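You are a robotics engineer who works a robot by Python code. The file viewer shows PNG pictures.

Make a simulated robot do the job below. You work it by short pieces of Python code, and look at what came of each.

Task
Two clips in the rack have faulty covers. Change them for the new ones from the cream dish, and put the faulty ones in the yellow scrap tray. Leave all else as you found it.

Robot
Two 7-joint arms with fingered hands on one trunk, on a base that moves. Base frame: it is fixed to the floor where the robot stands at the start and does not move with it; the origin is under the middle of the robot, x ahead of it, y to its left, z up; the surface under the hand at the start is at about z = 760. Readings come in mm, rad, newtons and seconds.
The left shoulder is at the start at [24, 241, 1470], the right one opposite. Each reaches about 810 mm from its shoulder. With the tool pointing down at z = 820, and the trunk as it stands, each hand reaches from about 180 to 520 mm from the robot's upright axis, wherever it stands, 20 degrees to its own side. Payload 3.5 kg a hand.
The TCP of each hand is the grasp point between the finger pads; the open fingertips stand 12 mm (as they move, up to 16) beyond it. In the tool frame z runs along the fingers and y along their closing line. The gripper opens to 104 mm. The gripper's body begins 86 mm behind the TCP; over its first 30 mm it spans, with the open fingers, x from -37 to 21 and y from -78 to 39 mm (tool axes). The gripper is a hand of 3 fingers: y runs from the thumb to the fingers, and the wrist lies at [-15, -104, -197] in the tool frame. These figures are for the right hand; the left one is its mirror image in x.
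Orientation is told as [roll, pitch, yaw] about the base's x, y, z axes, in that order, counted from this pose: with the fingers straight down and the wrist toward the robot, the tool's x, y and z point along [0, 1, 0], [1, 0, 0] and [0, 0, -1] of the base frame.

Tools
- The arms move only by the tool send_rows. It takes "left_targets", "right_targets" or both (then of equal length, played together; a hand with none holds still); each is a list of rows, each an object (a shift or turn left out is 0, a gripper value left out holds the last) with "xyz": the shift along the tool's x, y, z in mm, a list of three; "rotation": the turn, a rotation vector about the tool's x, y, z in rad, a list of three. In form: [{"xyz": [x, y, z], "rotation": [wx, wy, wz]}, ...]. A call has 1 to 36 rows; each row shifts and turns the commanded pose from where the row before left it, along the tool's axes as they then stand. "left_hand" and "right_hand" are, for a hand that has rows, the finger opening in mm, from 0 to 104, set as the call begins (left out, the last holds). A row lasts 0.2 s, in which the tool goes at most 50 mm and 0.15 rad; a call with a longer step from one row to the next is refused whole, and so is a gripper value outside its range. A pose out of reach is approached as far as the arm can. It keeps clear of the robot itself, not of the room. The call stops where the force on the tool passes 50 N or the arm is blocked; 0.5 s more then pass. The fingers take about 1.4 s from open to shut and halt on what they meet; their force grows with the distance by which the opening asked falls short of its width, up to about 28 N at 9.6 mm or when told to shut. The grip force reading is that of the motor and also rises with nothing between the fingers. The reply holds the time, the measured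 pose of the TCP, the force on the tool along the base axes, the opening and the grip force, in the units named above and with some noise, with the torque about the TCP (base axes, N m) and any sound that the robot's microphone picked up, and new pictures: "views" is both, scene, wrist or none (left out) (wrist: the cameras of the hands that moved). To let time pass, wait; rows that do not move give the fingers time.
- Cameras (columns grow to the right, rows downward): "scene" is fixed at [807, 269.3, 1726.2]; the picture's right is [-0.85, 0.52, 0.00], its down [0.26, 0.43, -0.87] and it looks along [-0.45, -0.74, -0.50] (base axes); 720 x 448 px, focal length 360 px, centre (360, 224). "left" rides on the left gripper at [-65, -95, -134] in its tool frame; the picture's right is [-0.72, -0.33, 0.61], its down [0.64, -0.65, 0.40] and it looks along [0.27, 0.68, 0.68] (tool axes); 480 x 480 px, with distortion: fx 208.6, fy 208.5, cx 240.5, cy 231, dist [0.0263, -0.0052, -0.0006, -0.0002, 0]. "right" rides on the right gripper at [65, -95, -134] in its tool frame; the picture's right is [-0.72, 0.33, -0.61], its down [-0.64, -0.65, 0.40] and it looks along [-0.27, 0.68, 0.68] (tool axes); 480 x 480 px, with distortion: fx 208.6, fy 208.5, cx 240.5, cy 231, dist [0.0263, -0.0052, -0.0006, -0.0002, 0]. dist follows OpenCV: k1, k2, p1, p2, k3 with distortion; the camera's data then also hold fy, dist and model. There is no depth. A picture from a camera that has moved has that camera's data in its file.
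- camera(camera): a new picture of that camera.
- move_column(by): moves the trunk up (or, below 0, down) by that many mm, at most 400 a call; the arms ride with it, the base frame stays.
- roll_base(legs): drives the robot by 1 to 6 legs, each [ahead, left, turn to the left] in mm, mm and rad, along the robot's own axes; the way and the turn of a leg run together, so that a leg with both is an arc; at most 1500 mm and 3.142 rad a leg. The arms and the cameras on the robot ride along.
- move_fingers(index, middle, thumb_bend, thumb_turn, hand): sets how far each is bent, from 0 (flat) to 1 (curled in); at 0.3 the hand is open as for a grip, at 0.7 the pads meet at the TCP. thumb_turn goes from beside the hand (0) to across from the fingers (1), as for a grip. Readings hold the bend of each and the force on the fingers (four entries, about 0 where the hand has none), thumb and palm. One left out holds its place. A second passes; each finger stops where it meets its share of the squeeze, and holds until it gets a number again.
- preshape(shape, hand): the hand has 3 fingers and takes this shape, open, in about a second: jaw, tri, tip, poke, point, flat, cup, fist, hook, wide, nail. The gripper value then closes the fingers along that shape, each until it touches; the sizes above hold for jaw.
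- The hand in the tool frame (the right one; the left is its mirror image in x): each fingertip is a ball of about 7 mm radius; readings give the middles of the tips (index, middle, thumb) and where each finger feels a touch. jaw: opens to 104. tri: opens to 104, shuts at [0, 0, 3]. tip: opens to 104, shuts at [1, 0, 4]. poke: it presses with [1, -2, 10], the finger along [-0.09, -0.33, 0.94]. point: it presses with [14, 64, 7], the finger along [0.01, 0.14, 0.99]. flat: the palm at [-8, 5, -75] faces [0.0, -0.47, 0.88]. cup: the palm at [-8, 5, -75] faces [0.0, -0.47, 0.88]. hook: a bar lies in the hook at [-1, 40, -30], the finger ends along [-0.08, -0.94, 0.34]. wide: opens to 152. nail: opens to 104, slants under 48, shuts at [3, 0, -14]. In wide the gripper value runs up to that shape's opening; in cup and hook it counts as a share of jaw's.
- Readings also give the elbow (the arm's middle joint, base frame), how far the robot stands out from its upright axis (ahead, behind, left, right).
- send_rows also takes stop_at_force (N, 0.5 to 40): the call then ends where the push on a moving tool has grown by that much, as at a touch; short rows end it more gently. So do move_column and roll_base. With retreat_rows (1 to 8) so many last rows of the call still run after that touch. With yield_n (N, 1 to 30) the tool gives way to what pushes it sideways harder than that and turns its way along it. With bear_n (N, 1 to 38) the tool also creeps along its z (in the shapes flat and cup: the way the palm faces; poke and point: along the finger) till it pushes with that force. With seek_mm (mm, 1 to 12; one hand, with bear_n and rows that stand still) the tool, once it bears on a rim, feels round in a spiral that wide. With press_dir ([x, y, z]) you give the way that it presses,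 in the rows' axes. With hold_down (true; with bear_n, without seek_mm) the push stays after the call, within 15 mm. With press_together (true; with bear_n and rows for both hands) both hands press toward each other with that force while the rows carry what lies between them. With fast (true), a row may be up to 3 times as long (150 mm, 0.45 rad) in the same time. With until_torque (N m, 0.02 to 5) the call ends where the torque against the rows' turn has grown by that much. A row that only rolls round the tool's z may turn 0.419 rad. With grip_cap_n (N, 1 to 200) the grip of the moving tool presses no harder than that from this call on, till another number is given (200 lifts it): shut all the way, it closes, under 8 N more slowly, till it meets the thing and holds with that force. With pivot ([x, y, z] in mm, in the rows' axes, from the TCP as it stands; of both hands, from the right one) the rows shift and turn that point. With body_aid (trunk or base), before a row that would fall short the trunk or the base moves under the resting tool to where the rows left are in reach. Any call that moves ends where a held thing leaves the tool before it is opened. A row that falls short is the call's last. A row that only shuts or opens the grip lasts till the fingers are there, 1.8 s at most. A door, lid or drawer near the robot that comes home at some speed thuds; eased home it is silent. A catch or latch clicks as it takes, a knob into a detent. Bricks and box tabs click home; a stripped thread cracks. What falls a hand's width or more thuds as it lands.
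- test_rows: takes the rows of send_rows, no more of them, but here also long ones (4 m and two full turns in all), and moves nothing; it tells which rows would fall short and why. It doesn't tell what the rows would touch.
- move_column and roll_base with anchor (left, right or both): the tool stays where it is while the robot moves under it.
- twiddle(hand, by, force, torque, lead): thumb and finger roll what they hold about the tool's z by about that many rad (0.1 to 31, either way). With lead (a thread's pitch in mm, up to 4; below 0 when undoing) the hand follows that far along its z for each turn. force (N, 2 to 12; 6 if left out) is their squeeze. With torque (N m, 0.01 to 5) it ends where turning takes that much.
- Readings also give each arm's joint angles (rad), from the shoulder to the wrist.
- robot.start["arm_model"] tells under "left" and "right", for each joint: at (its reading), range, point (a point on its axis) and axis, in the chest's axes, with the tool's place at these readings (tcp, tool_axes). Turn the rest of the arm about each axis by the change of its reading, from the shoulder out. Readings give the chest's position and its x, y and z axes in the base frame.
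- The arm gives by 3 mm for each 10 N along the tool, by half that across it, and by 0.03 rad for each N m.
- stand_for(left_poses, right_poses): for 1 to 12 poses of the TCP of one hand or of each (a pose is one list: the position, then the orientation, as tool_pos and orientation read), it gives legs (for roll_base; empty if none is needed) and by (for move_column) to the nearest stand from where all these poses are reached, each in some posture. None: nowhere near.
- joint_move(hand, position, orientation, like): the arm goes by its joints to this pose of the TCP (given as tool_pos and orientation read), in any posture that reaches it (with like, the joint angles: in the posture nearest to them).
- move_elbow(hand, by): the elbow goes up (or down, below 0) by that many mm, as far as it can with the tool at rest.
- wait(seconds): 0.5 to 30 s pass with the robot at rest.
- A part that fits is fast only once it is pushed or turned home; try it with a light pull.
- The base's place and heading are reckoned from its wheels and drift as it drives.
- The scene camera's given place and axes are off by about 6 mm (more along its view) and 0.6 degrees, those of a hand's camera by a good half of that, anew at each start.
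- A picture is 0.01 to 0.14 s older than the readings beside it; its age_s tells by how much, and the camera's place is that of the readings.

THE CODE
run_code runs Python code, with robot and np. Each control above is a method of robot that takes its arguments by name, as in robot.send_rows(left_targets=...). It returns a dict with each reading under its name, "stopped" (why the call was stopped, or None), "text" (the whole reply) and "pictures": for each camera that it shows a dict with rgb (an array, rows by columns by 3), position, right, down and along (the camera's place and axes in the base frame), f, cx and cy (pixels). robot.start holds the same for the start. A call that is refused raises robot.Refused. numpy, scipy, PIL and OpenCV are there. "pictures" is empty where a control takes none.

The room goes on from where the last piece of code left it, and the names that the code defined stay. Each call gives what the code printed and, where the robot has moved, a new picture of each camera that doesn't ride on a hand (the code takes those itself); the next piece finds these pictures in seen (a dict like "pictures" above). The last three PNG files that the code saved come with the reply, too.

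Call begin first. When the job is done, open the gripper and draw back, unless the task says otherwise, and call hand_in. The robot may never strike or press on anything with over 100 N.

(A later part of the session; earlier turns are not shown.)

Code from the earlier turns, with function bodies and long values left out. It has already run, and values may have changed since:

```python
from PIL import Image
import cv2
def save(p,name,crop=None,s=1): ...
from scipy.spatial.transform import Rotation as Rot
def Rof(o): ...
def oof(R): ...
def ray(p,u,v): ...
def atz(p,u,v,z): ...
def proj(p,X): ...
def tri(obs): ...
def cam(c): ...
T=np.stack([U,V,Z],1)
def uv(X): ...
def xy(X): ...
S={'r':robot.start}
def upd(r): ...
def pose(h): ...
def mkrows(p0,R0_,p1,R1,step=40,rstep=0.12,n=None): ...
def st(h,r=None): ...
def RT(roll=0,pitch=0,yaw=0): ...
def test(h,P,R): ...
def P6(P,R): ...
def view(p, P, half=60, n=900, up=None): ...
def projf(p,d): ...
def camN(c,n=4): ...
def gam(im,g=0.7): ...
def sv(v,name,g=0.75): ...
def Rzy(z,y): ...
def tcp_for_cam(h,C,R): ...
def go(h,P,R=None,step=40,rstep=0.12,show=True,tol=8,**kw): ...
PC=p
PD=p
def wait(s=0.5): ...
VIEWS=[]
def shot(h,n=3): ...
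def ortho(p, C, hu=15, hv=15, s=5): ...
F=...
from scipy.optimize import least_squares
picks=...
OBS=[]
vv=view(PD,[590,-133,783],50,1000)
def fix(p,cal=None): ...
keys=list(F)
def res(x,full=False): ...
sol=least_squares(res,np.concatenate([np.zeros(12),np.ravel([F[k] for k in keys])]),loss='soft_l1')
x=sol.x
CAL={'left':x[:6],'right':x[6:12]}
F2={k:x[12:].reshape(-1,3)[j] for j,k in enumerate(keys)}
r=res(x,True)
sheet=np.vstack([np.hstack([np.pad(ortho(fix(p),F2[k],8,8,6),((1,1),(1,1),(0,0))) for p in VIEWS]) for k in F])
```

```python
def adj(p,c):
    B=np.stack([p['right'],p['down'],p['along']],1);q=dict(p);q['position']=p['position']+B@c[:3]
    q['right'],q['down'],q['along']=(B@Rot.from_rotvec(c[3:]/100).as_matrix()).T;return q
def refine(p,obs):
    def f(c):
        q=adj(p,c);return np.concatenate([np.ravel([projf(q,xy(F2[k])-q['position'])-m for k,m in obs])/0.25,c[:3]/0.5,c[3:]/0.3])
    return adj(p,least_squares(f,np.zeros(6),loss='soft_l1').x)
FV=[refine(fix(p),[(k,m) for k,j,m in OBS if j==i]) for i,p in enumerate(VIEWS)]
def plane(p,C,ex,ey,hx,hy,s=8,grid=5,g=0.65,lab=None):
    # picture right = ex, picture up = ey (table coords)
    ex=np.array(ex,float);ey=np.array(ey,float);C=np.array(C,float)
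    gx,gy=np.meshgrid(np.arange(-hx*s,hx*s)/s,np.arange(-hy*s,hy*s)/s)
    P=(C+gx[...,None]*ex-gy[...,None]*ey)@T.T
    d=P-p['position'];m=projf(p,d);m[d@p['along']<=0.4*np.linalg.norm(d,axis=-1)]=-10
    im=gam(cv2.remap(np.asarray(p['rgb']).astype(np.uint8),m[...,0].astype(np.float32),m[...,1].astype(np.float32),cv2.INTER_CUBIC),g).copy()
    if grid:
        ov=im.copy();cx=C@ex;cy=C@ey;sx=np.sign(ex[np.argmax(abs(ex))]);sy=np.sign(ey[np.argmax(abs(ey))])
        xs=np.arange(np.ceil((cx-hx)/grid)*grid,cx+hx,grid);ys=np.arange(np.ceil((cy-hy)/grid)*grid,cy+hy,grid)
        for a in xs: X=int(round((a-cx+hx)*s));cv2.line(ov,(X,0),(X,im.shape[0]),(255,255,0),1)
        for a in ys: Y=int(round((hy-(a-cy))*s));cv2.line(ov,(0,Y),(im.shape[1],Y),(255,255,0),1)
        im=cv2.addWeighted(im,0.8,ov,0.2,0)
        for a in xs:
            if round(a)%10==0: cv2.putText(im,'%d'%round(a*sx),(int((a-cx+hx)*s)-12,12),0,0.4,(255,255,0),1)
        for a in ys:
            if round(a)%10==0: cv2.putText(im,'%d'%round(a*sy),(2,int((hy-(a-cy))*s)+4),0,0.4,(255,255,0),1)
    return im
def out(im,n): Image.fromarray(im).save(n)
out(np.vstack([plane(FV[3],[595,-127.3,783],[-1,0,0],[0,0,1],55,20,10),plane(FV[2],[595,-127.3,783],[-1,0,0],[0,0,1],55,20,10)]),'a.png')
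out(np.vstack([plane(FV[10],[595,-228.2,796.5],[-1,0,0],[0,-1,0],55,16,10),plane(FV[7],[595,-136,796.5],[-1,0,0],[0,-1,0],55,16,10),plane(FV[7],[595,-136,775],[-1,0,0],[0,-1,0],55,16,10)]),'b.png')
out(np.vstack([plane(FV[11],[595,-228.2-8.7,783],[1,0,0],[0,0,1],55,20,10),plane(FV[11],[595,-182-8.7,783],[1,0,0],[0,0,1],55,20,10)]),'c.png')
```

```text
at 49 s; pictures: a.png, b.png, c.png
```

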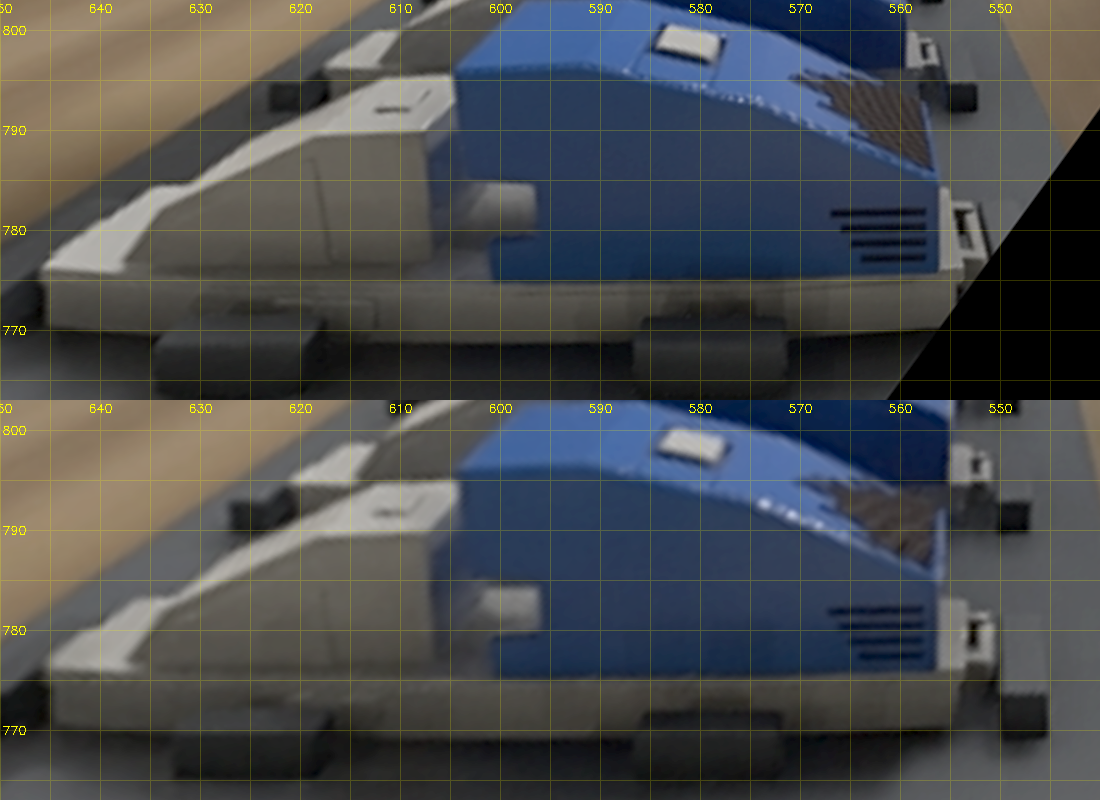

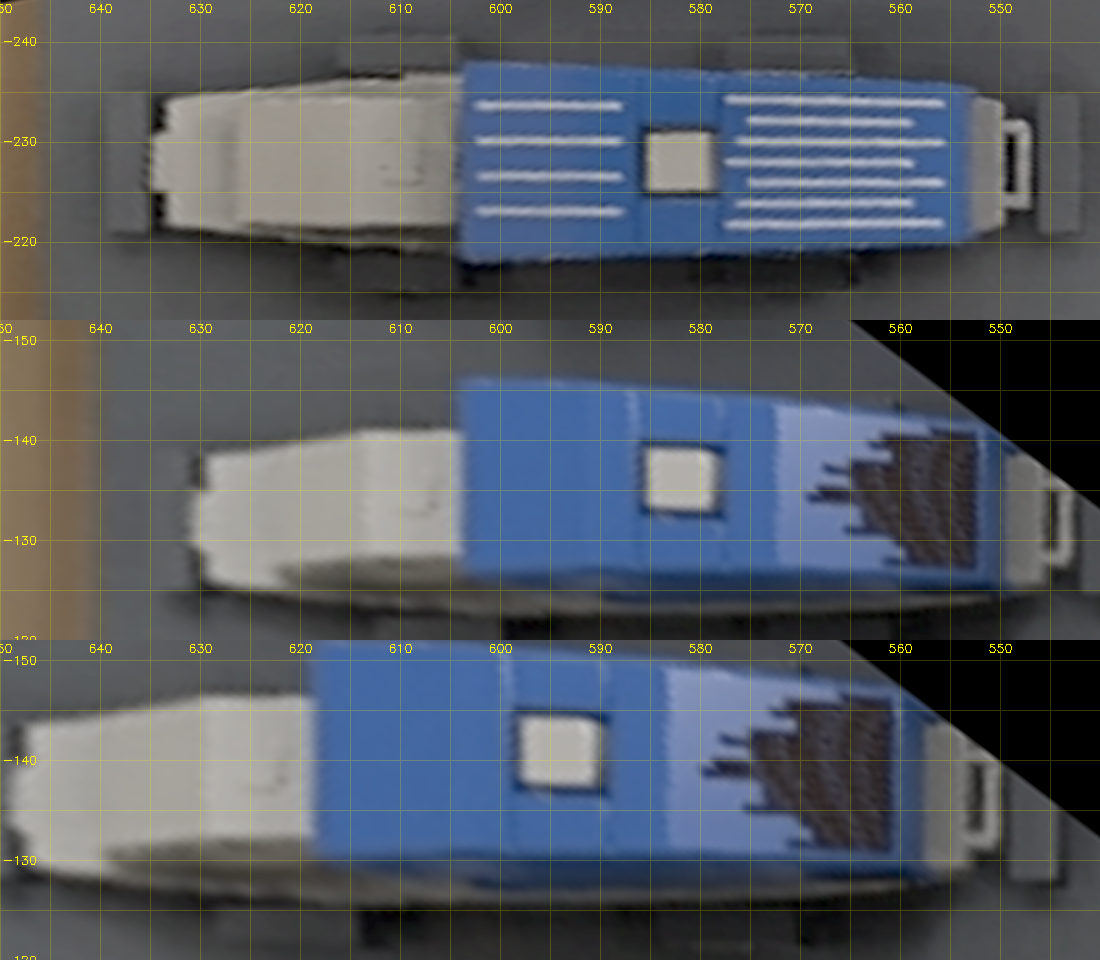

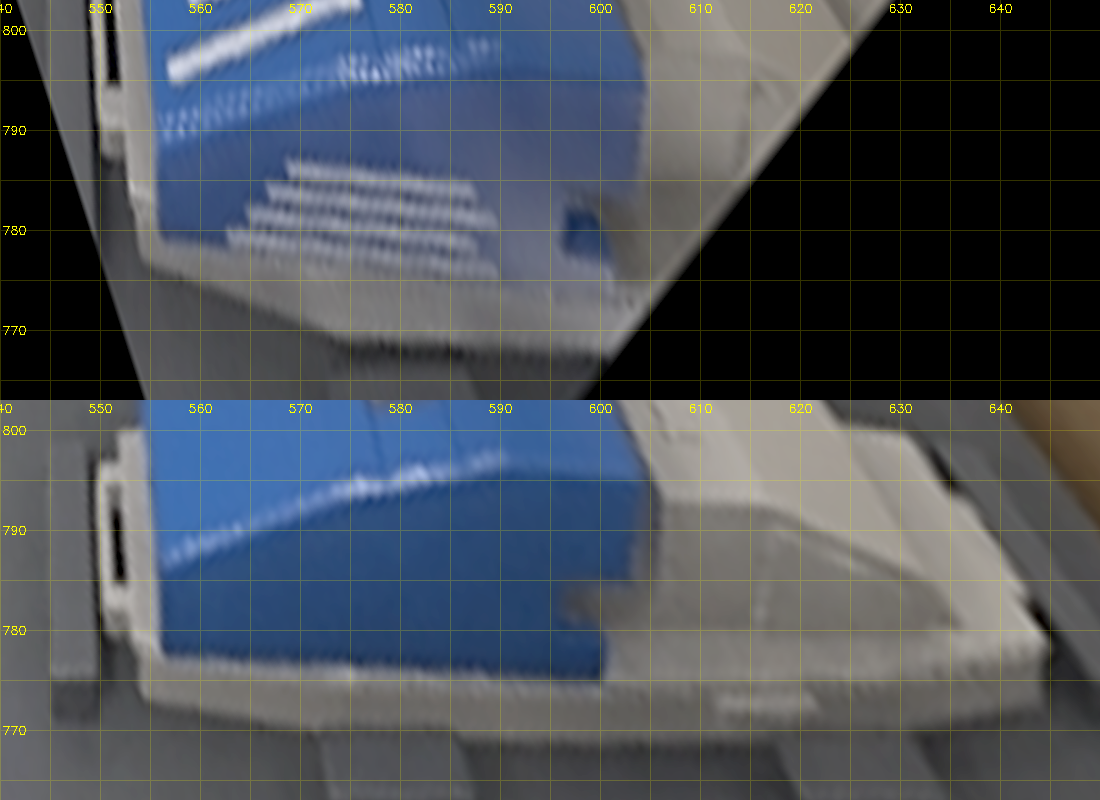

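```python
def spheres(h,P,R,w=25):
    L=[(6,w/2+7,4,8),(-11,w/2+7,4,8),(0,-w/2-7,3,8),(6,w/2+25,-28,11),(-11,w/2+25,-28,11),(-15,32,-70,15),(10,32,-70,15),(-8,-15,-105,33),(0,-42,-72,22),(0,-w/2-22,-30,12),(-12,-62,-148,40),(-15,-104,-197,50),(68,-103,-142,25)]
    L=np.array(L,float)
    if h=='left':L[:,0]*=-1
    return np.array(P)+L[:,:3]@(T.T@R).T,L[:,3]
def clear(Pl,Rl,Pr,Rr,wl=10,wr=28):
    a,ra=spheres('left',Pl,Rl,wl);b,rb=spheres('right',Pr,Rr,wr)
    D=np.linalg.norm(a[:,None]-b[None],axis=-1)-ra[:,None]-rb[None]
    i,j=np.unravel_index(D.argmin(),D.shape)
    print('hands gap %.0f (%d,%d); lowest left %.0f at'%(D.min(),i,j,(a[:,2]-ra).min()),a[(a[:,2]-ra).argmin()],'lowest right %.0f'%(b[:,2]-rb).min())
def fakecam(h,P,R):
    s=1 if h=='right' else -1
    return dict(position=xy(P)+R@np.array([65*s,-95,-134.]),right=R@np.array([-0.72,0.33*s,-0.61*s]),down=R@np.array([-0.64*s,-0.65,0.4]),along=R@np.array([-0.27*s,0.68,0.68]),f=208.6,cx=240.5,cy=231)
RG=RT(0,0,90)
RW=RT(0,-45,-42);PW=tcp_for_cam('left',[525,-30,845],RW);print(PW)
clear(PW,RW,[582,-136,790],RG)
print(proj(fakecam('left',PW,RW),[xy([550,-136,770]),xy([645,-136,770]),xy([582,-136,820])]))
go('right',[582,-136,830],RG,right_hand=30)
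print(S['r']['right_fingertips'])
test('left',PW+[0,0,40],RW)
```

```text
[688.83 -90.05 817.42]
hands gap 39 (7,5); lowest left 799 at [684.1  -85.79 806.82] lowest right 778
[[578.26 231.46]
 [349.21 269.32]
 [385.93 172.51]]
right uvz [ 582.44 -136.47  830.8 ] rpyT [-0.4  -0.17 89.95] F [ 0.6  -0.21 -0.1 ] w 28.5 g 0.0 stop None t 50.6
[[5.8, 21.9, 4.5], [-11.0, 22.2, 3.8], [-1.1, -23.1, 3.0]]
every row is in reach
left fingertips at the last pose, as now bent (base frame): [[621.0, -324.0, 862.0], [635.0, -316.0, 862.0], [617.0, -305.0, 845.0]]
at 51 s; pictures: scene
```

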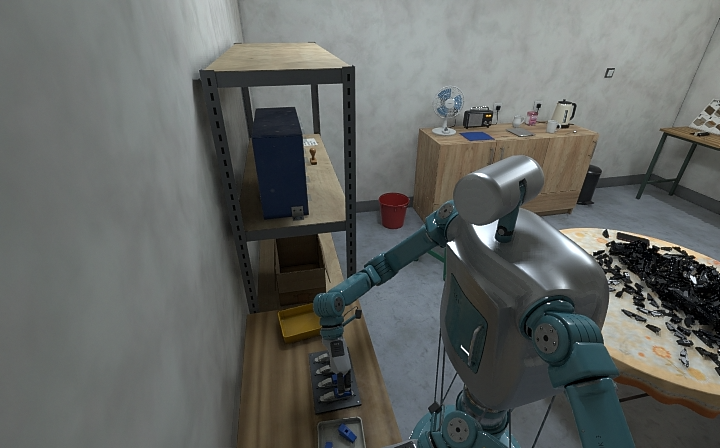

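```python
for C,o in [([530,-15,845],(0,-45,-60)),([520,-20,845],(0,-45,-55)),([520,-10,850],(0,-45,-58)),([510,-30,845],(0,-45,-50)),([520,-20,845],(-20,-45,-40)),([520,-20,845],(20,-45,-75))]:
    RW=RT(*o);PW=tcp_for_cam('left',C,RW);print(C,o,PW)
    clear(PW,RW,[582,-136,790],RG)
    print(proj(fakecam('left',PW,RW),[xy([545,-136,770]),xy([645,-136,770]),xy([582,-136,820])]).ravel())
```

```text
[530, -15, 845] (0, -45, -60) [ 667.26 -122.73  817.42]
hands gap 23 (7,5); lowest left 799 at [ 664.07 -117.22  806.82] lowest right 778
[473.51 242.9  307.9  296.12 332.53 206.2 ]
[520, -20, 845] (0, -45, -55) [ 666.12 -115.36  817.42]
hands gap 23 (7,5); lowest left 799 at [ 662.47 -110.15  806.82] lowest right 778
[475.94 246.47 310.49 291.32 333.02 205.9 ]
[520, -10, 850] (0, -45, -58) [ 660.93 -112.88  822.42]
hands gap 24 (6,5); lowest left 804 at [ 657.56 -107.48  811.82] lowest right 778
[462.38 249.2  310.24 294.51 332.91 212.61]
[510, -30, 845] (0, -45, -50) [ 663.88 -112.26  817.42]
hands gap 20 (7,5); lowest left 799 at [ 659.79 -107.39  806.82] lowest right 778
[476.35 256.69 310.87 290.23 330.19 209.49]
[520, -20, 845] (-20, -45, -40) [ 661.51 -118.83  807.42]
hands gap 21 (8,4); lowest left 789 at [ 655.88 -115.45  796.94] lowest right 778
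[458.72 293.85 291.3  298.   334.33 221.52]
[520, -20, 845] (20, -45, -75) [ 659.63 -128.04  838.86]
hands gap 1 (6,7); lowest left 819 at [511.98 -11.54 843.93] lowest right 778
[475.74 224.58 328.53 307.38 326.26 216.88]
at 51 s; pictures: none, as the robot has not moved
```

```python
RW=RT(-15,-45,-47);PW=tcp_for_cam('left',[515,-8,848],RW);print(PW)
clear(PW,RW,[582,-136,790],RG);clear(PW,RW,[582,-136,830],RG);clear(PW,RW,[560,-136,810],RG)
go('left',PW+[0,70,40],RW)
go('left',PW,RW,step=15,stop_at_force=4)
def fine(h,P,R,n=3,tolp=0.3,**kw):
    for i in range(n):
        wait(0.5)
        p0,Ra=pose(h)
        if np.linalg.norm(p0-xy(P))<tolp and np.linalg.norm(Rot.from_matrix(Ra.T@R).as_rotvec())<0.003:break
        go(h,P,R,show=False,**kw)
    st(h)
go('right',[582,-136,808],RG,step=10,stop_at_force=4)
for i in range(3): wait();st('right')
pl=fix(shot('left'));pr=fix(shot('right'))
sv(view(pl,[590,-136,790],60),'a.png');sv(view(pr,[585,-136,795],50),'b.png')
```

```text
[ 651.9  -113.6   811.76]
hands gap 19 (9,4); lowest left 793 at [ 646.94 -109.42  801.22] lowest right 778
hands gap 18 (6,5); lowest left 793 at [ 646.94 -109.42  801.22] lowest right 818
hands gap 35 (8,4); lowest left 793 at [ 646.94 -109.42  801.22] lowest right 798
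left uvz [651.39 -40.8  852.  ] rpyT [-14.5  -45.09 -47.74] F [1.01 0.14 0.5 ] w 10.3 g 0.1 stop None t 52.9
left uvz [ 652.44 -116.4   811.2 ] rpyT [-15.07 -44.81 -46.65] F [ 0.2  -0.57 -0.7 ] w 10.3 g 0.1 stop None t 56.6
right uvz [ 579.79 -137.07  808.6 ] rpyT [ 0.17 -0.17 90.06] F [0.6 0.1 0.3] w 28.5 g 0.1 stop None t 57.9
right uvz [ 579.76 -136.98  808.9 ] rpyT [ 0.17 -0.17 90.06] F [-0.16 -0.16 -0.3 ] w 28.5 g 0.1 stop None t 58.4
right uvz [ 579.92 -137.14  809.  ] rpyT [ 0.17 -0.17 90.06] F [ 0.09  0.35 -0.3 ] w 28.5 g 0.0 stop None t 58.9
right uvz [ 579.92 -137.14  809.  ] rpyT [ 0.17 -0.17 90.06] F [ 0.63  0.33 -0.3 ] w 28.5 g 0.1 stop None t 59.4
at 59 s; pictures: scene, a.png, b.png
```

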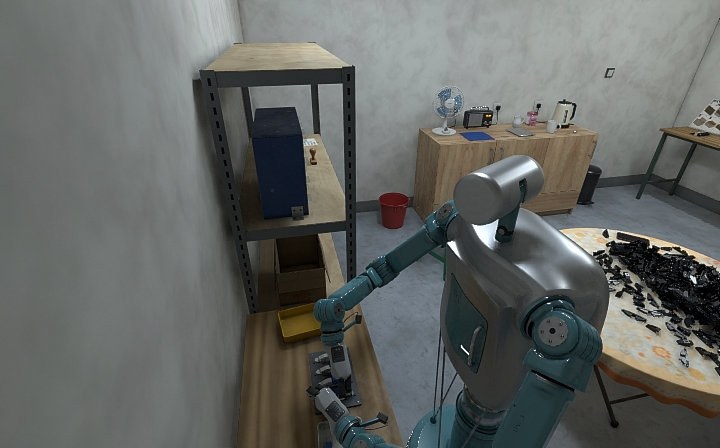

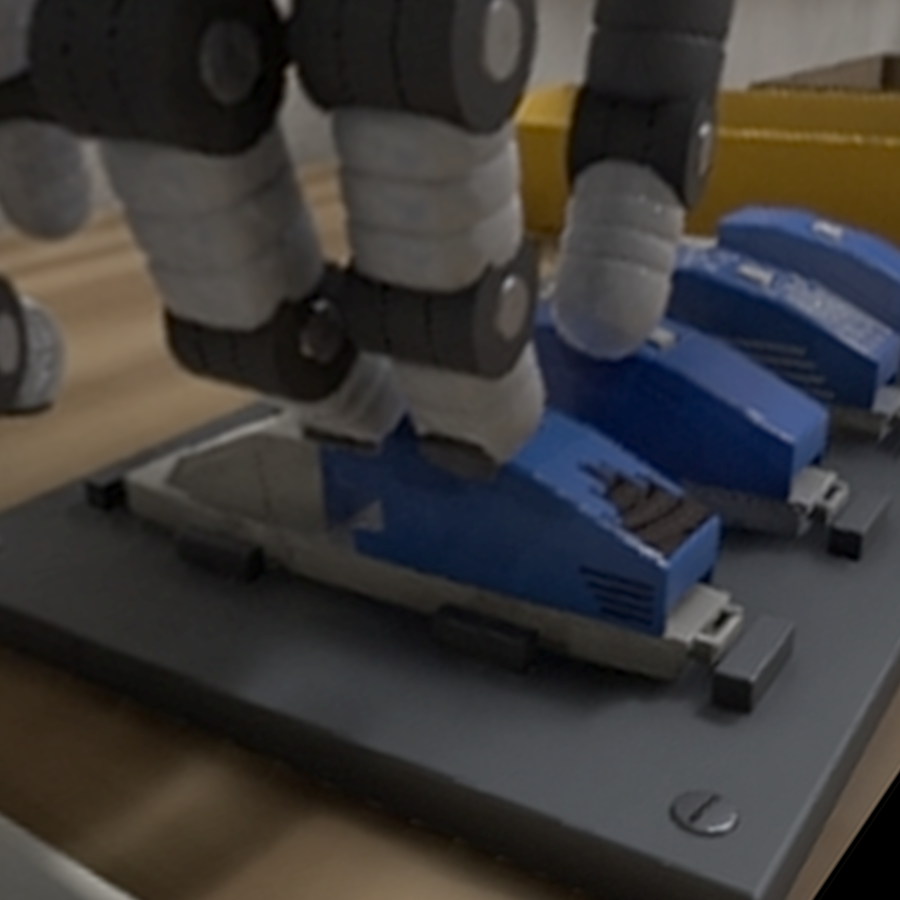

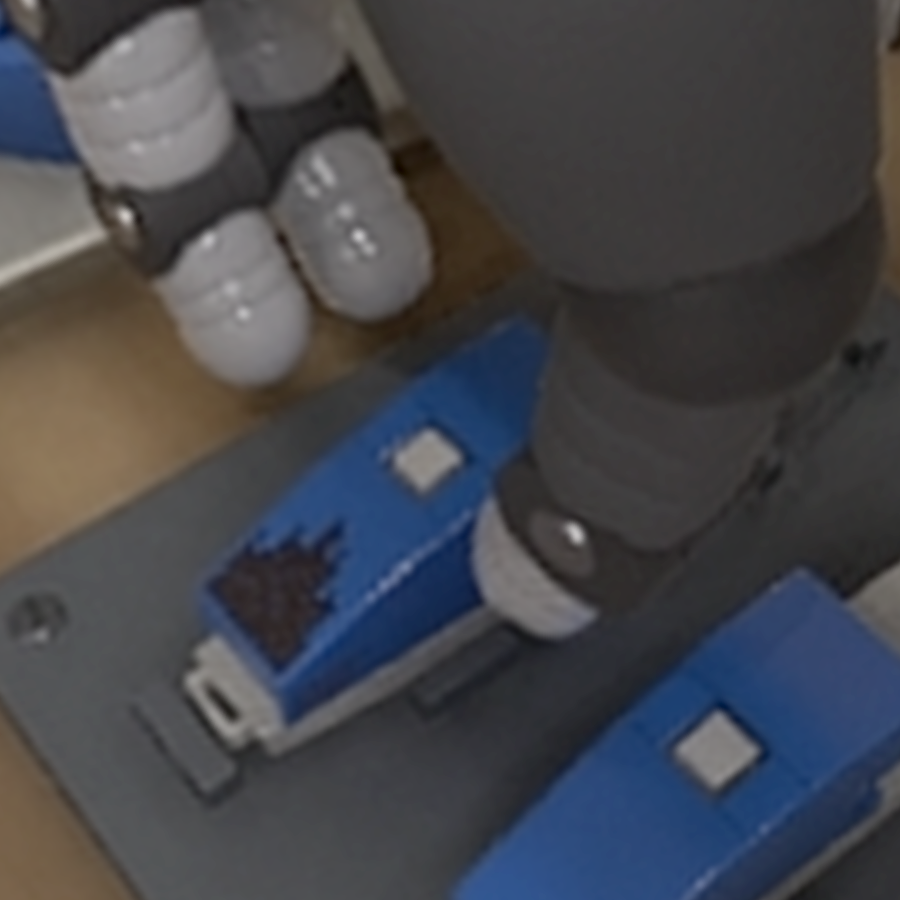

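```python
va=view(pl,[590,-136,790],60);vb=view(pr,[585,-136,795],50)
def intool(h,X):
    p0,Ra=pose(h);return Ra.T@(X-p0)
X,e=tri([(va,512,305),(vb,122,215)]);print('index dip',intool('right',X),e)
X,e=tri([(va,705,150),(vb,560,540)]);print('thumb ip',intool('right',X),e)
X,e=tri([(va,503,38),(vb,22,5)]);print('index pip',intool('right',X),e)
p0,Ra=pose('right')
tips=np.array(S['r']['right_fingertips'])@Ra.T+p0
print(proj(va,tips),proj(vb,tips))
for nm,v in (('a.png',va),('b.png',vb)):
    im=gam(v['rgb']).copy()
    for t in tips:
        c=proj(v,t)[0];rr=7/np.linalg.norm(t-v['position'])*v['f'];cv2.circle(im,(int(c[0]),int(c[1])),int(rr),(255,255,0),1)
    out(im,nm)
```

```text
index dip [ 15.1   30.5  -11.21] [0.3, 0.3]
thumb ip [  9.61 -31.99 -18.  ] [0.3, 0.3]
index pip [ 17.71  36.81 -35.43] [0.2, 0.2]
[[472.05 414.66]
 [346.37 383.48]
 [595.98 303.07]] [[255.64 327.73]
 [376.24 254.76]
 [570.58 553.09]]
at 59 s; pictures: a.png, b.png
```

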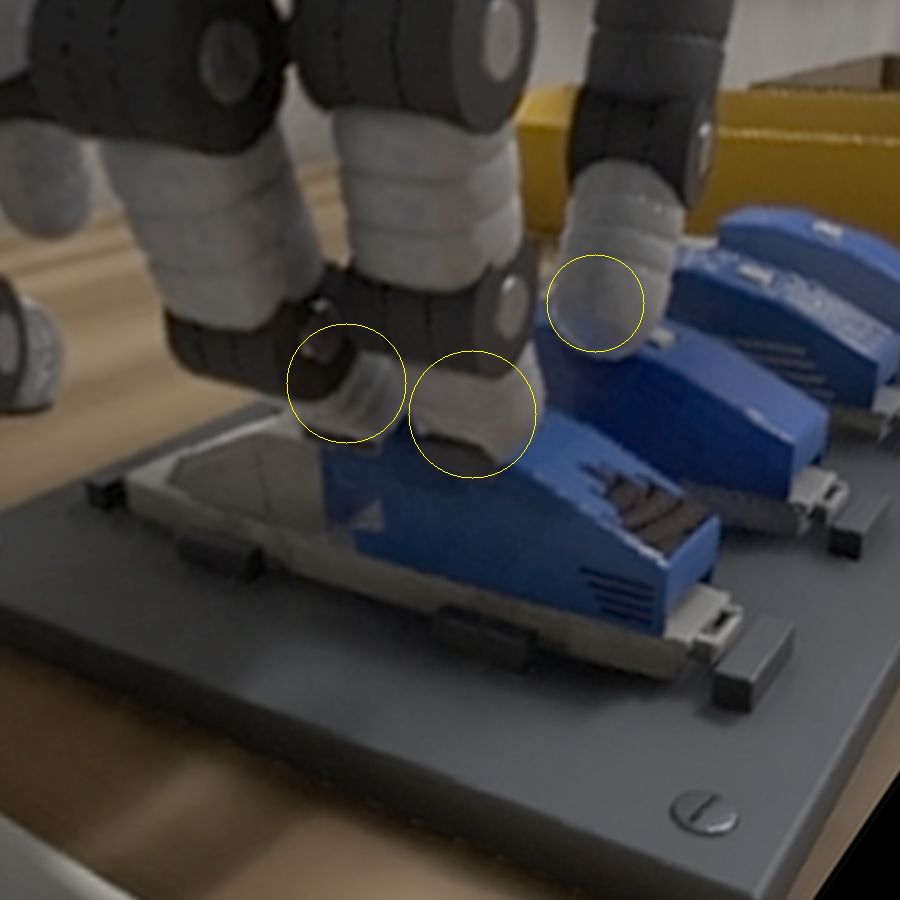

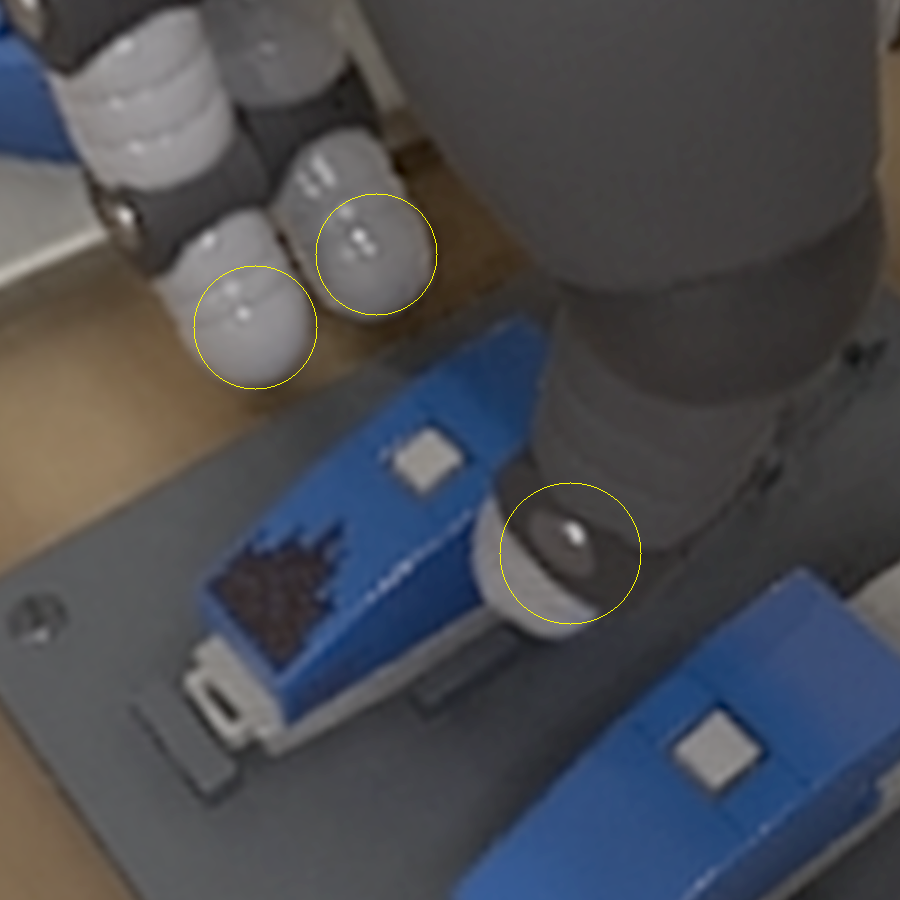

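```python
def still(h,n=3,**kw): return upd(robot.send_rows(**{h+'_targets':[{}]*n},**kw))
def rel(h,d,rot=(0,0,0),n=None,step=5,show=True,extra=0,**kw):
    # shift (table axes, mm) and turn (table axes, deg) of the commanded pose
    p0,Ra=pose(h);R1=Rot.from_rotvec(xy(np.radians(rot))).as_matrix()@Ra
    rows=mkrows(p0,Ra,p0+xy(d),R1,step,0.06,n)+[{}]*extra
    r=upd(robot.send_rows(**{h+'_targets':rows},**kw))
    if show:st(h)
    return r
still('right',4,right_hand=26)
fine('right',[582,-135.5,803],RG)
rel('right',[0,0,-13],step=3,stop_at_force=3)
print(S['r']['right_fingertips'],S['r']['right_finger forces'])
```

```text
right uvz [ 582.56 -134.41  803.1 ] rpyT [-0.23 -0.17 89.89] F [-0.16 -0.16 -0.8 ] w 27.5 g 0.0 stop None t 63.5
right uvz [ 582.79 -134.75  789.1 ] rpyT [-0.23 -0.06 89.89] F [0.57 0.2  0.3 ] w 27.5 g 0.0 stop None t 64.9
[[6.3, 20.3, 4.0], [-11.0, 20.1, 3.8], [-0.1, -19.6, 1.6]] [0.0, 0.1, 0.0, 0.0, 0.1, 0.0]
at 65 s; pictures: scene
```

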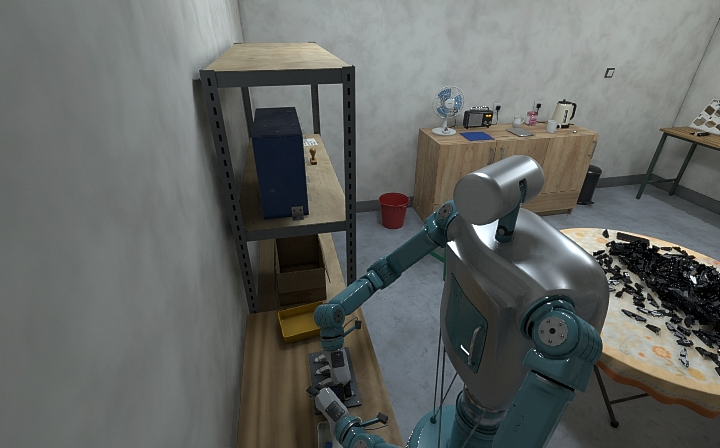

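```python
rel('right',[0,-1.0,0.5])
still('right',8,right_hand=0,grip_cap_n=15)
st('right');print(S['r']['text'])
def look(P,hl=55,hr=40,tag=None):
    global pl,pr
    pl=fix(shot('left'));pr=fix(shot('right'))
    a=view(pl,P,hl,800);b=view(pr,P,hr,800)
    out(np.hstack([gam(a['rgb'],0.65),gam(b['rgb'],0.65)]),(tag or 'a')+'.png')
    return a,b
look([590,-136,785]);pl0,pr0=pl,pr
```

```text
right uvz [ 583.48 -136.73  790.1 ] rpyT [-0.23 -0.06 89.89] F [1.54 0.75 0.1 ] w 27.5 g 0.0 stop None t 65.4
right uvz [ 583.58 -136.7   790.  ] rpyT [-0.23 -0.06 89.89] F [0.11 0.89 0.3 ] w 14.3 g 15.2 stop None t 67.6
time_s: 67.6
left_tool_pos: [577.4, -325.4, 811.3]
left_orientation: [-0.263, -0.782, -1.151]
left_wrist_force: [0.7, 0.1, -0.6]
left_mean force: [-0.05, -0.03, 0.0]
left_torque: [-0.01, 0.0, 0.0]
left_width: 10.3
left_grip_force: 0.1
left_shape: jaw
left_bend: [0.66, 0.66, 0.66, 1.0]
left_finger forces: [0.0, 0.1, 0.1, 0.1, 0.1, 0.0]
left_fingertips: [[-6.3, 11.8, 3.8], [10.2, 12.3, 4.2], [0.1, -13.1, 2.5]]
left_joint angles: [0.801, 0.506, -1.213, 1.314, -0.066, 0.307, 1.042]
left_elbow: [420.6, 114.5, 974.4]
right_tool_pos: [505.6, -321.9, 790.0]
right_orientation: [-0.004, -0.001, 1.232]
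right_wrist_force: [0.4, 0.8, 0.3]
right_mean force: [0.17, 0.48, 0.06]
right_torque: [0.03, 0.0, 0.01]
right_width: 14.3
right_grip_force: 15.2
right_shape: jaw
right_bend: [0.67, 0.65, 0.64, 1.0]
right_finger forces: [8.6, 5.9, 0.0, 0.1, 13.8, 0.0]
right_fingertips: [[6.2, 11.6, 2.6], [-10.8, 12.6, 4.0], [0.6, -14.8, 3.8]]
right_touch: [[5.7, 8.4, 3.6], [-11.7, 8.5, 4.2], [-0.6, -10.2, 2.8]]
right_joint angles: [0.826, 0.286, -0.869, 1.44, 1.15, -1.258, -0.841]
right_elbow: [223.6, -526.5, 970.1]
right joints allow a turn about the tool's z of: [2.094, -1.222]
trunk travel left (down, up): [-284.0, 470.0]
robot x, y, heading: [62.5, -148.3, -0.337]
stands out: [576.0, 240.0, 438.0, 380.0]
chest position: [114.3, -164.6, 1190.1]
chest axes: [[0.9349, -0.326, -0.1403], [0.3293, 0.9442, 0.0], [0.1325, -0.0462, 0.9901]]
at 68 s; pictures: scene, a.png
```

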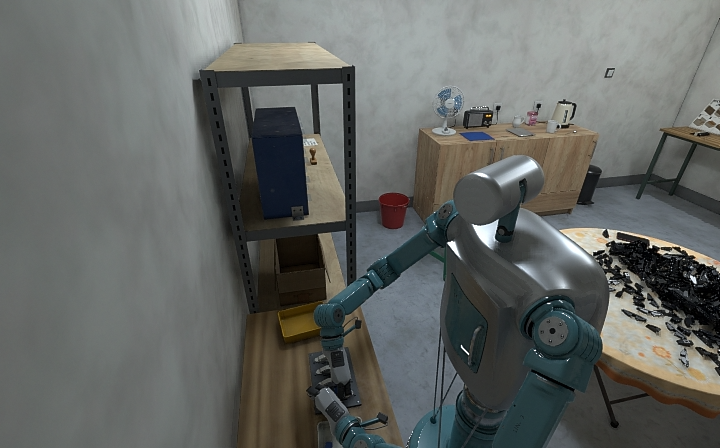

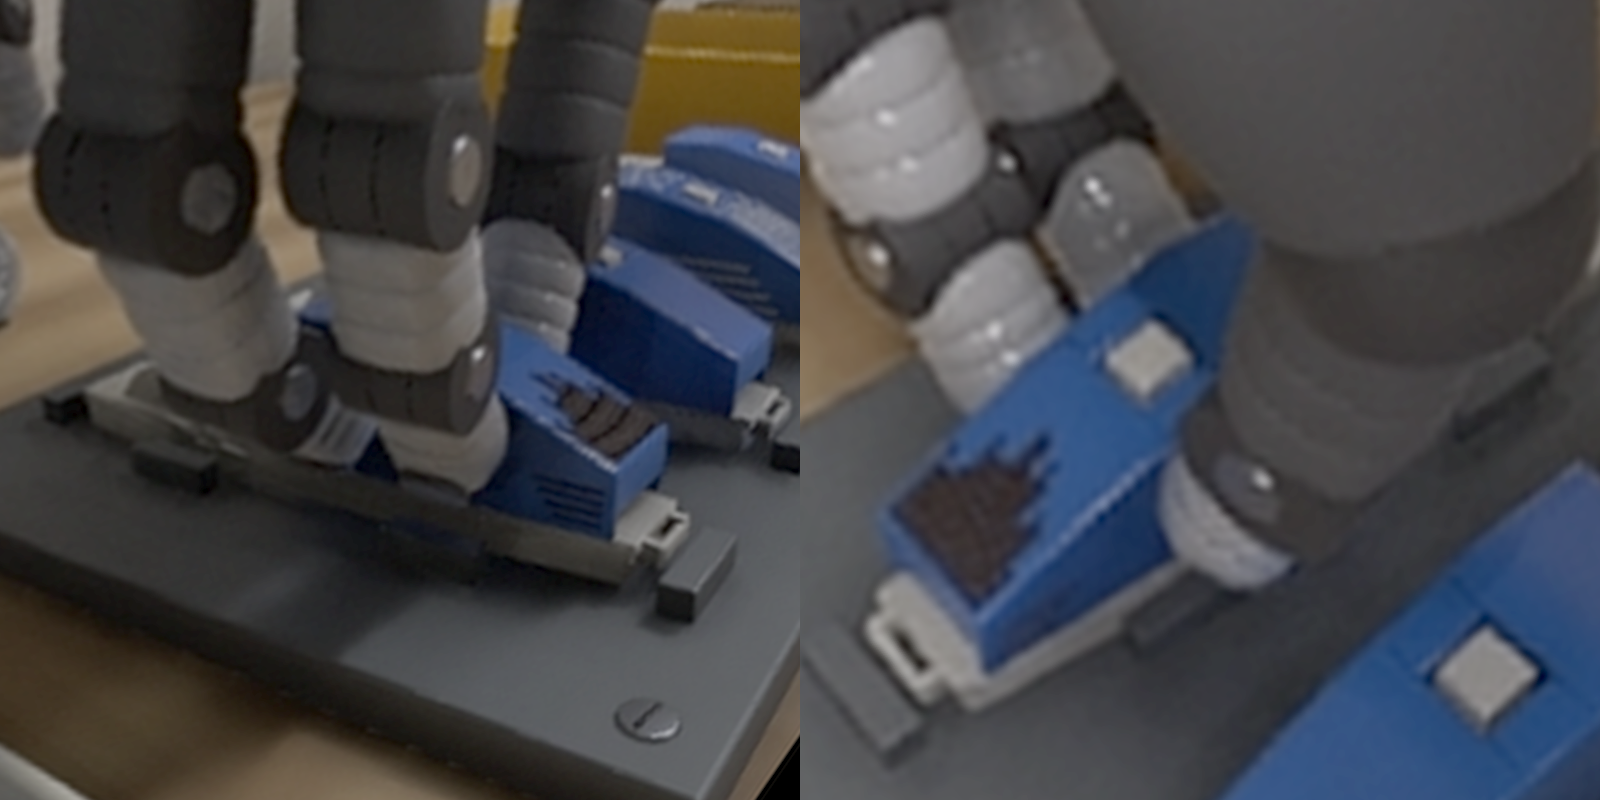

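```python
def mf(h):
    r=S['r'];return uv(r.get(h+'_mean force',r[h+'_wrist_force']))
def snd():
    t=S['r']['text']
    return [l for l in t.split('\n') if any(w in l.lower() for w in ['sound','click','thud','crack','heard','snap'])]
def rep(h):
    r=S['r'];print(uv(r[h+'_tool_pos']),np.degrees(oof(T.T@pose(h)[1])),'F',mf(h),'Tq',uv(r[h+'_torque']),'w',r[h+'_width'],'g',r[h+'_grip_force'],r['stopped'],snd())
for i in range(3):
    rel('right',[0,0,1],extra=3,show=False);rep('right')
    if abs(mf('right')[2])>6:break
look([590,-136,785]);print(S['r']['right_fingertips'],S['r'].get('right_touch'))
```

```text
[ 583.58 -136.7   790.  ] [-0.23 -0.06 89.89] F [-0.02  0.59 -0.16] Tq [-0.   -0.02  0.  ] w 14.3 g 15.3 None []
[ 583.22 -135.98  791.6 ] [-0.23 -0.06 89.89] F [ 0.02  0.46 -0.8 ] Tq [-0.02 -0.01 -0.02] w 14.2 g 14.5 None []
[ 582.56 -136.53  793.  ] [-0.23 -0.06 89.89] F [-0.1  -0.24 -0.52] Tq [ 0.01 -0.04 -0.05] w 14.2 g 15.2 None []
[[6.2, 11.6, 2.6], [-10.8, 12.6, 4.0], [0.6, -14.8, 3.8]] [[5.8, 7.5, 3.7], [-12.2, 7.8, 3.5], [-0.2, -10.4, 2.6]]
at 70 s; pictures: scene, a.png
```

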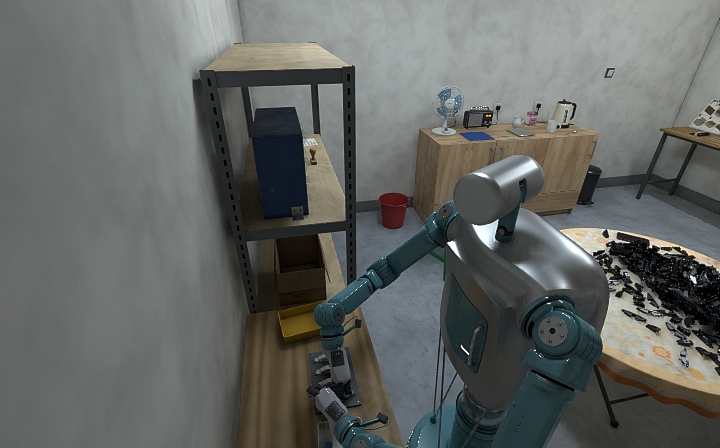

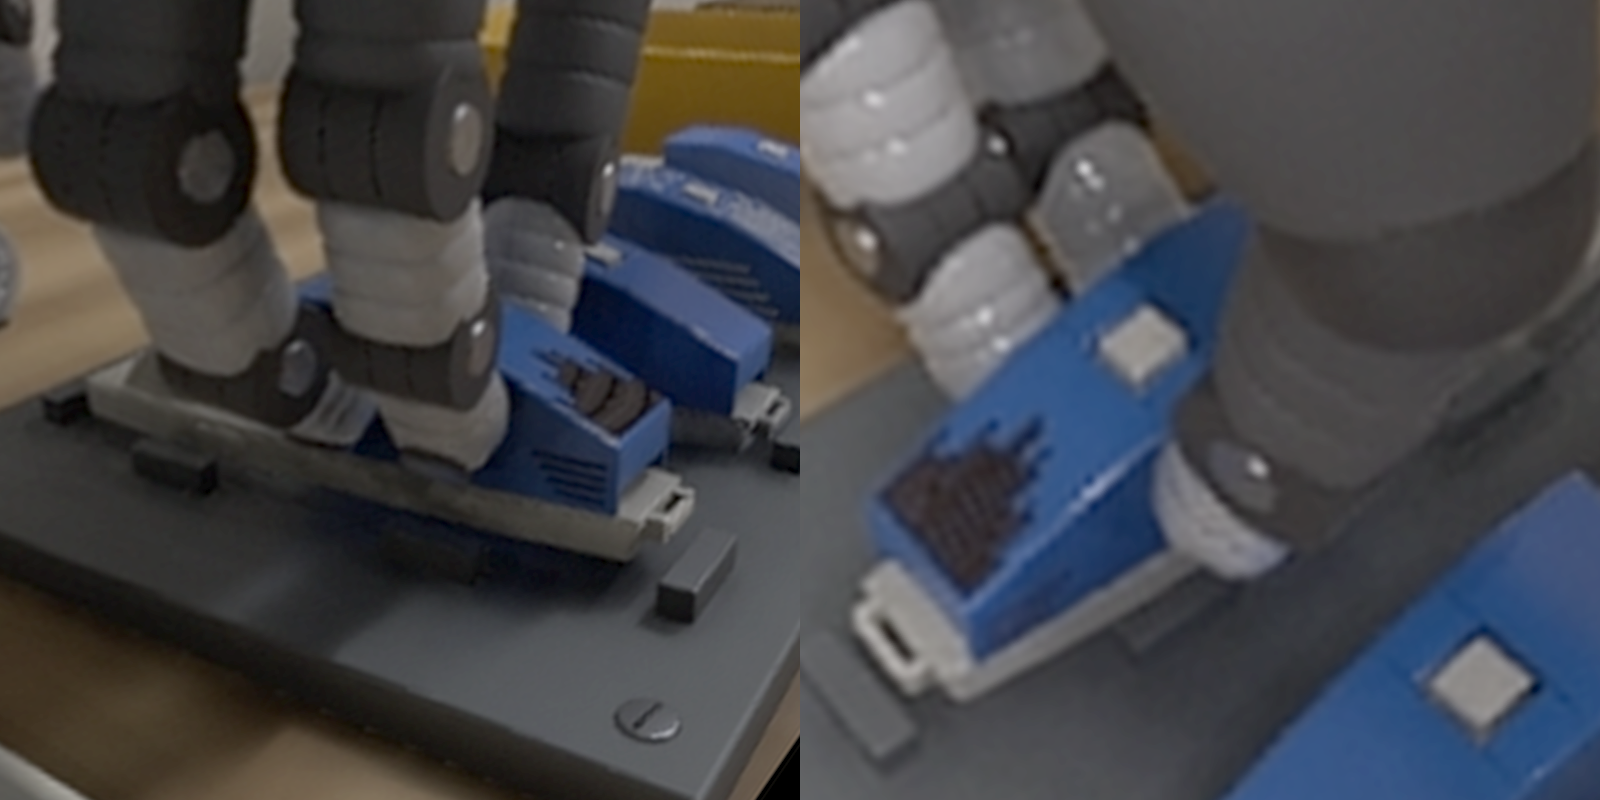

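```python
for i in range(4):
    rel('right',[0,0,-1],extra=3,show=False);rep('right')
    if mf('right')[2]>1.5:break
still('right',5,right_hand=27);rep('right')
rel('right',[0,0,35],step=7,stop_at_force=3)
look([590,-136,785])
```

```text
[ 581.9  -136.76  792.1 ] [-0.23 -0.06 89.89] F [-0.3  -0.23 -0.3 ] Tq [-0.01 -0.01 -0.01] w 13.9 g 15.2 None []
[ 582.14 -135.62  790.9 ] [-0.23 -0.06 89.89] F [-0.    0.19  0.4 ] Tq [ 0.04  0.03 -0.03] w 13.9 g 15.1 None []
[ 582.84 -135.8   789.9 ] [-0.23 -0.06 89.89] F [0.04 0.1  0.66] Tq [ 0.02 -0.03  0.01] w 13.9 g 14.9 None []
[ 582.84 -135.8   789.7 ] [-0.23 -0.06 89.89] F [-0.26  0.33  2.28] Tq [-0.01  0.04  0.01] w 13.9 g 15.4 None []
[ 582.96 -135.86  789.6 ] [-0.23 -0.06 89.89] F [0.21 0.04 0.65] Tq [-0.02 -0.04 -0.04] w 26.6 g 0.1 None []
right uvz [ 582.76 -134.97  824.6 ] rpyT [-0.23 -0.06 89.89] F [ 0.26 -0.44 -0.5 ] w 26.7 g 0.0 stop None t 77.7
at 78 s; pictures: scene, a.png
```

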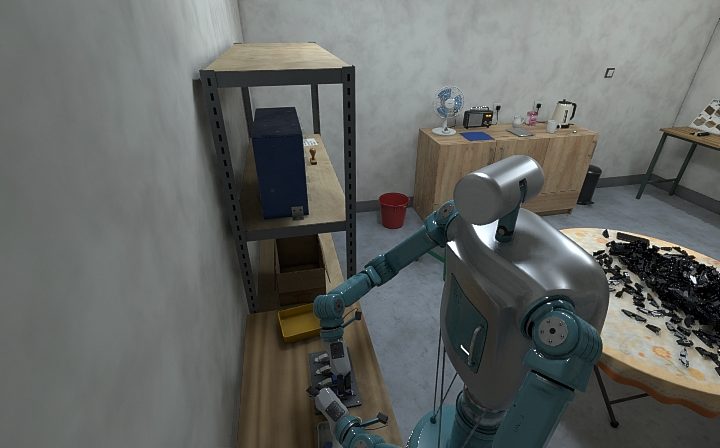

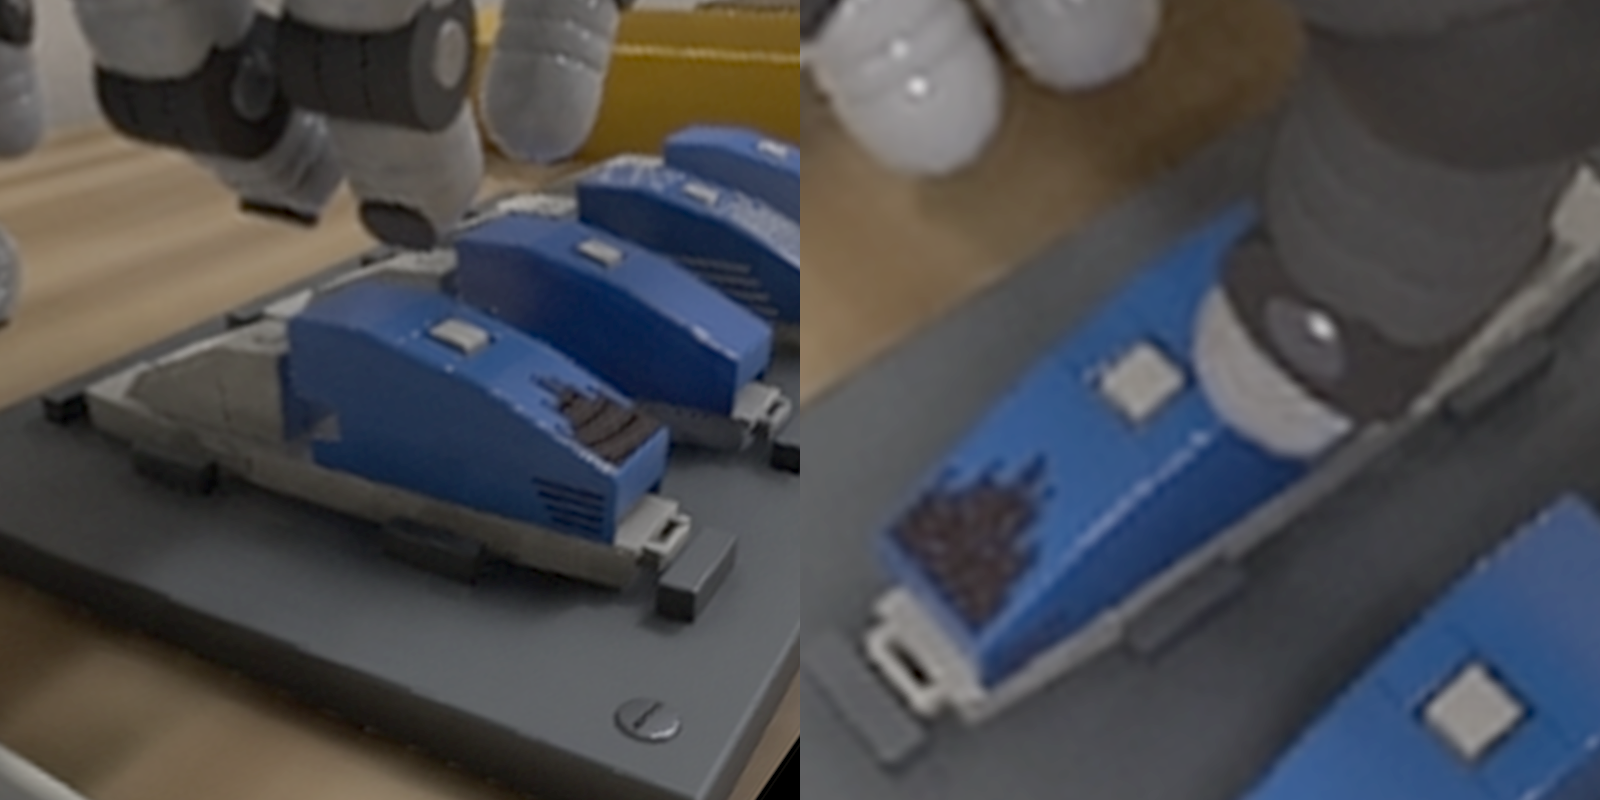

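```python
out(np.hstack([plane(FV[i],[615,-5,782],[0,-1,0],[1,0,0],45,65,6,grid=10) for i in (1,5,7)]),'a.png')
out(np.hstack([plane(FV[i],[615,-5,782],[0,-1,0],[1,0,0],45,65,6,grid=10) for i in (4,8,11)]),'b.png')
```

```text
at 78 s; pictures: a.png, b.png
```

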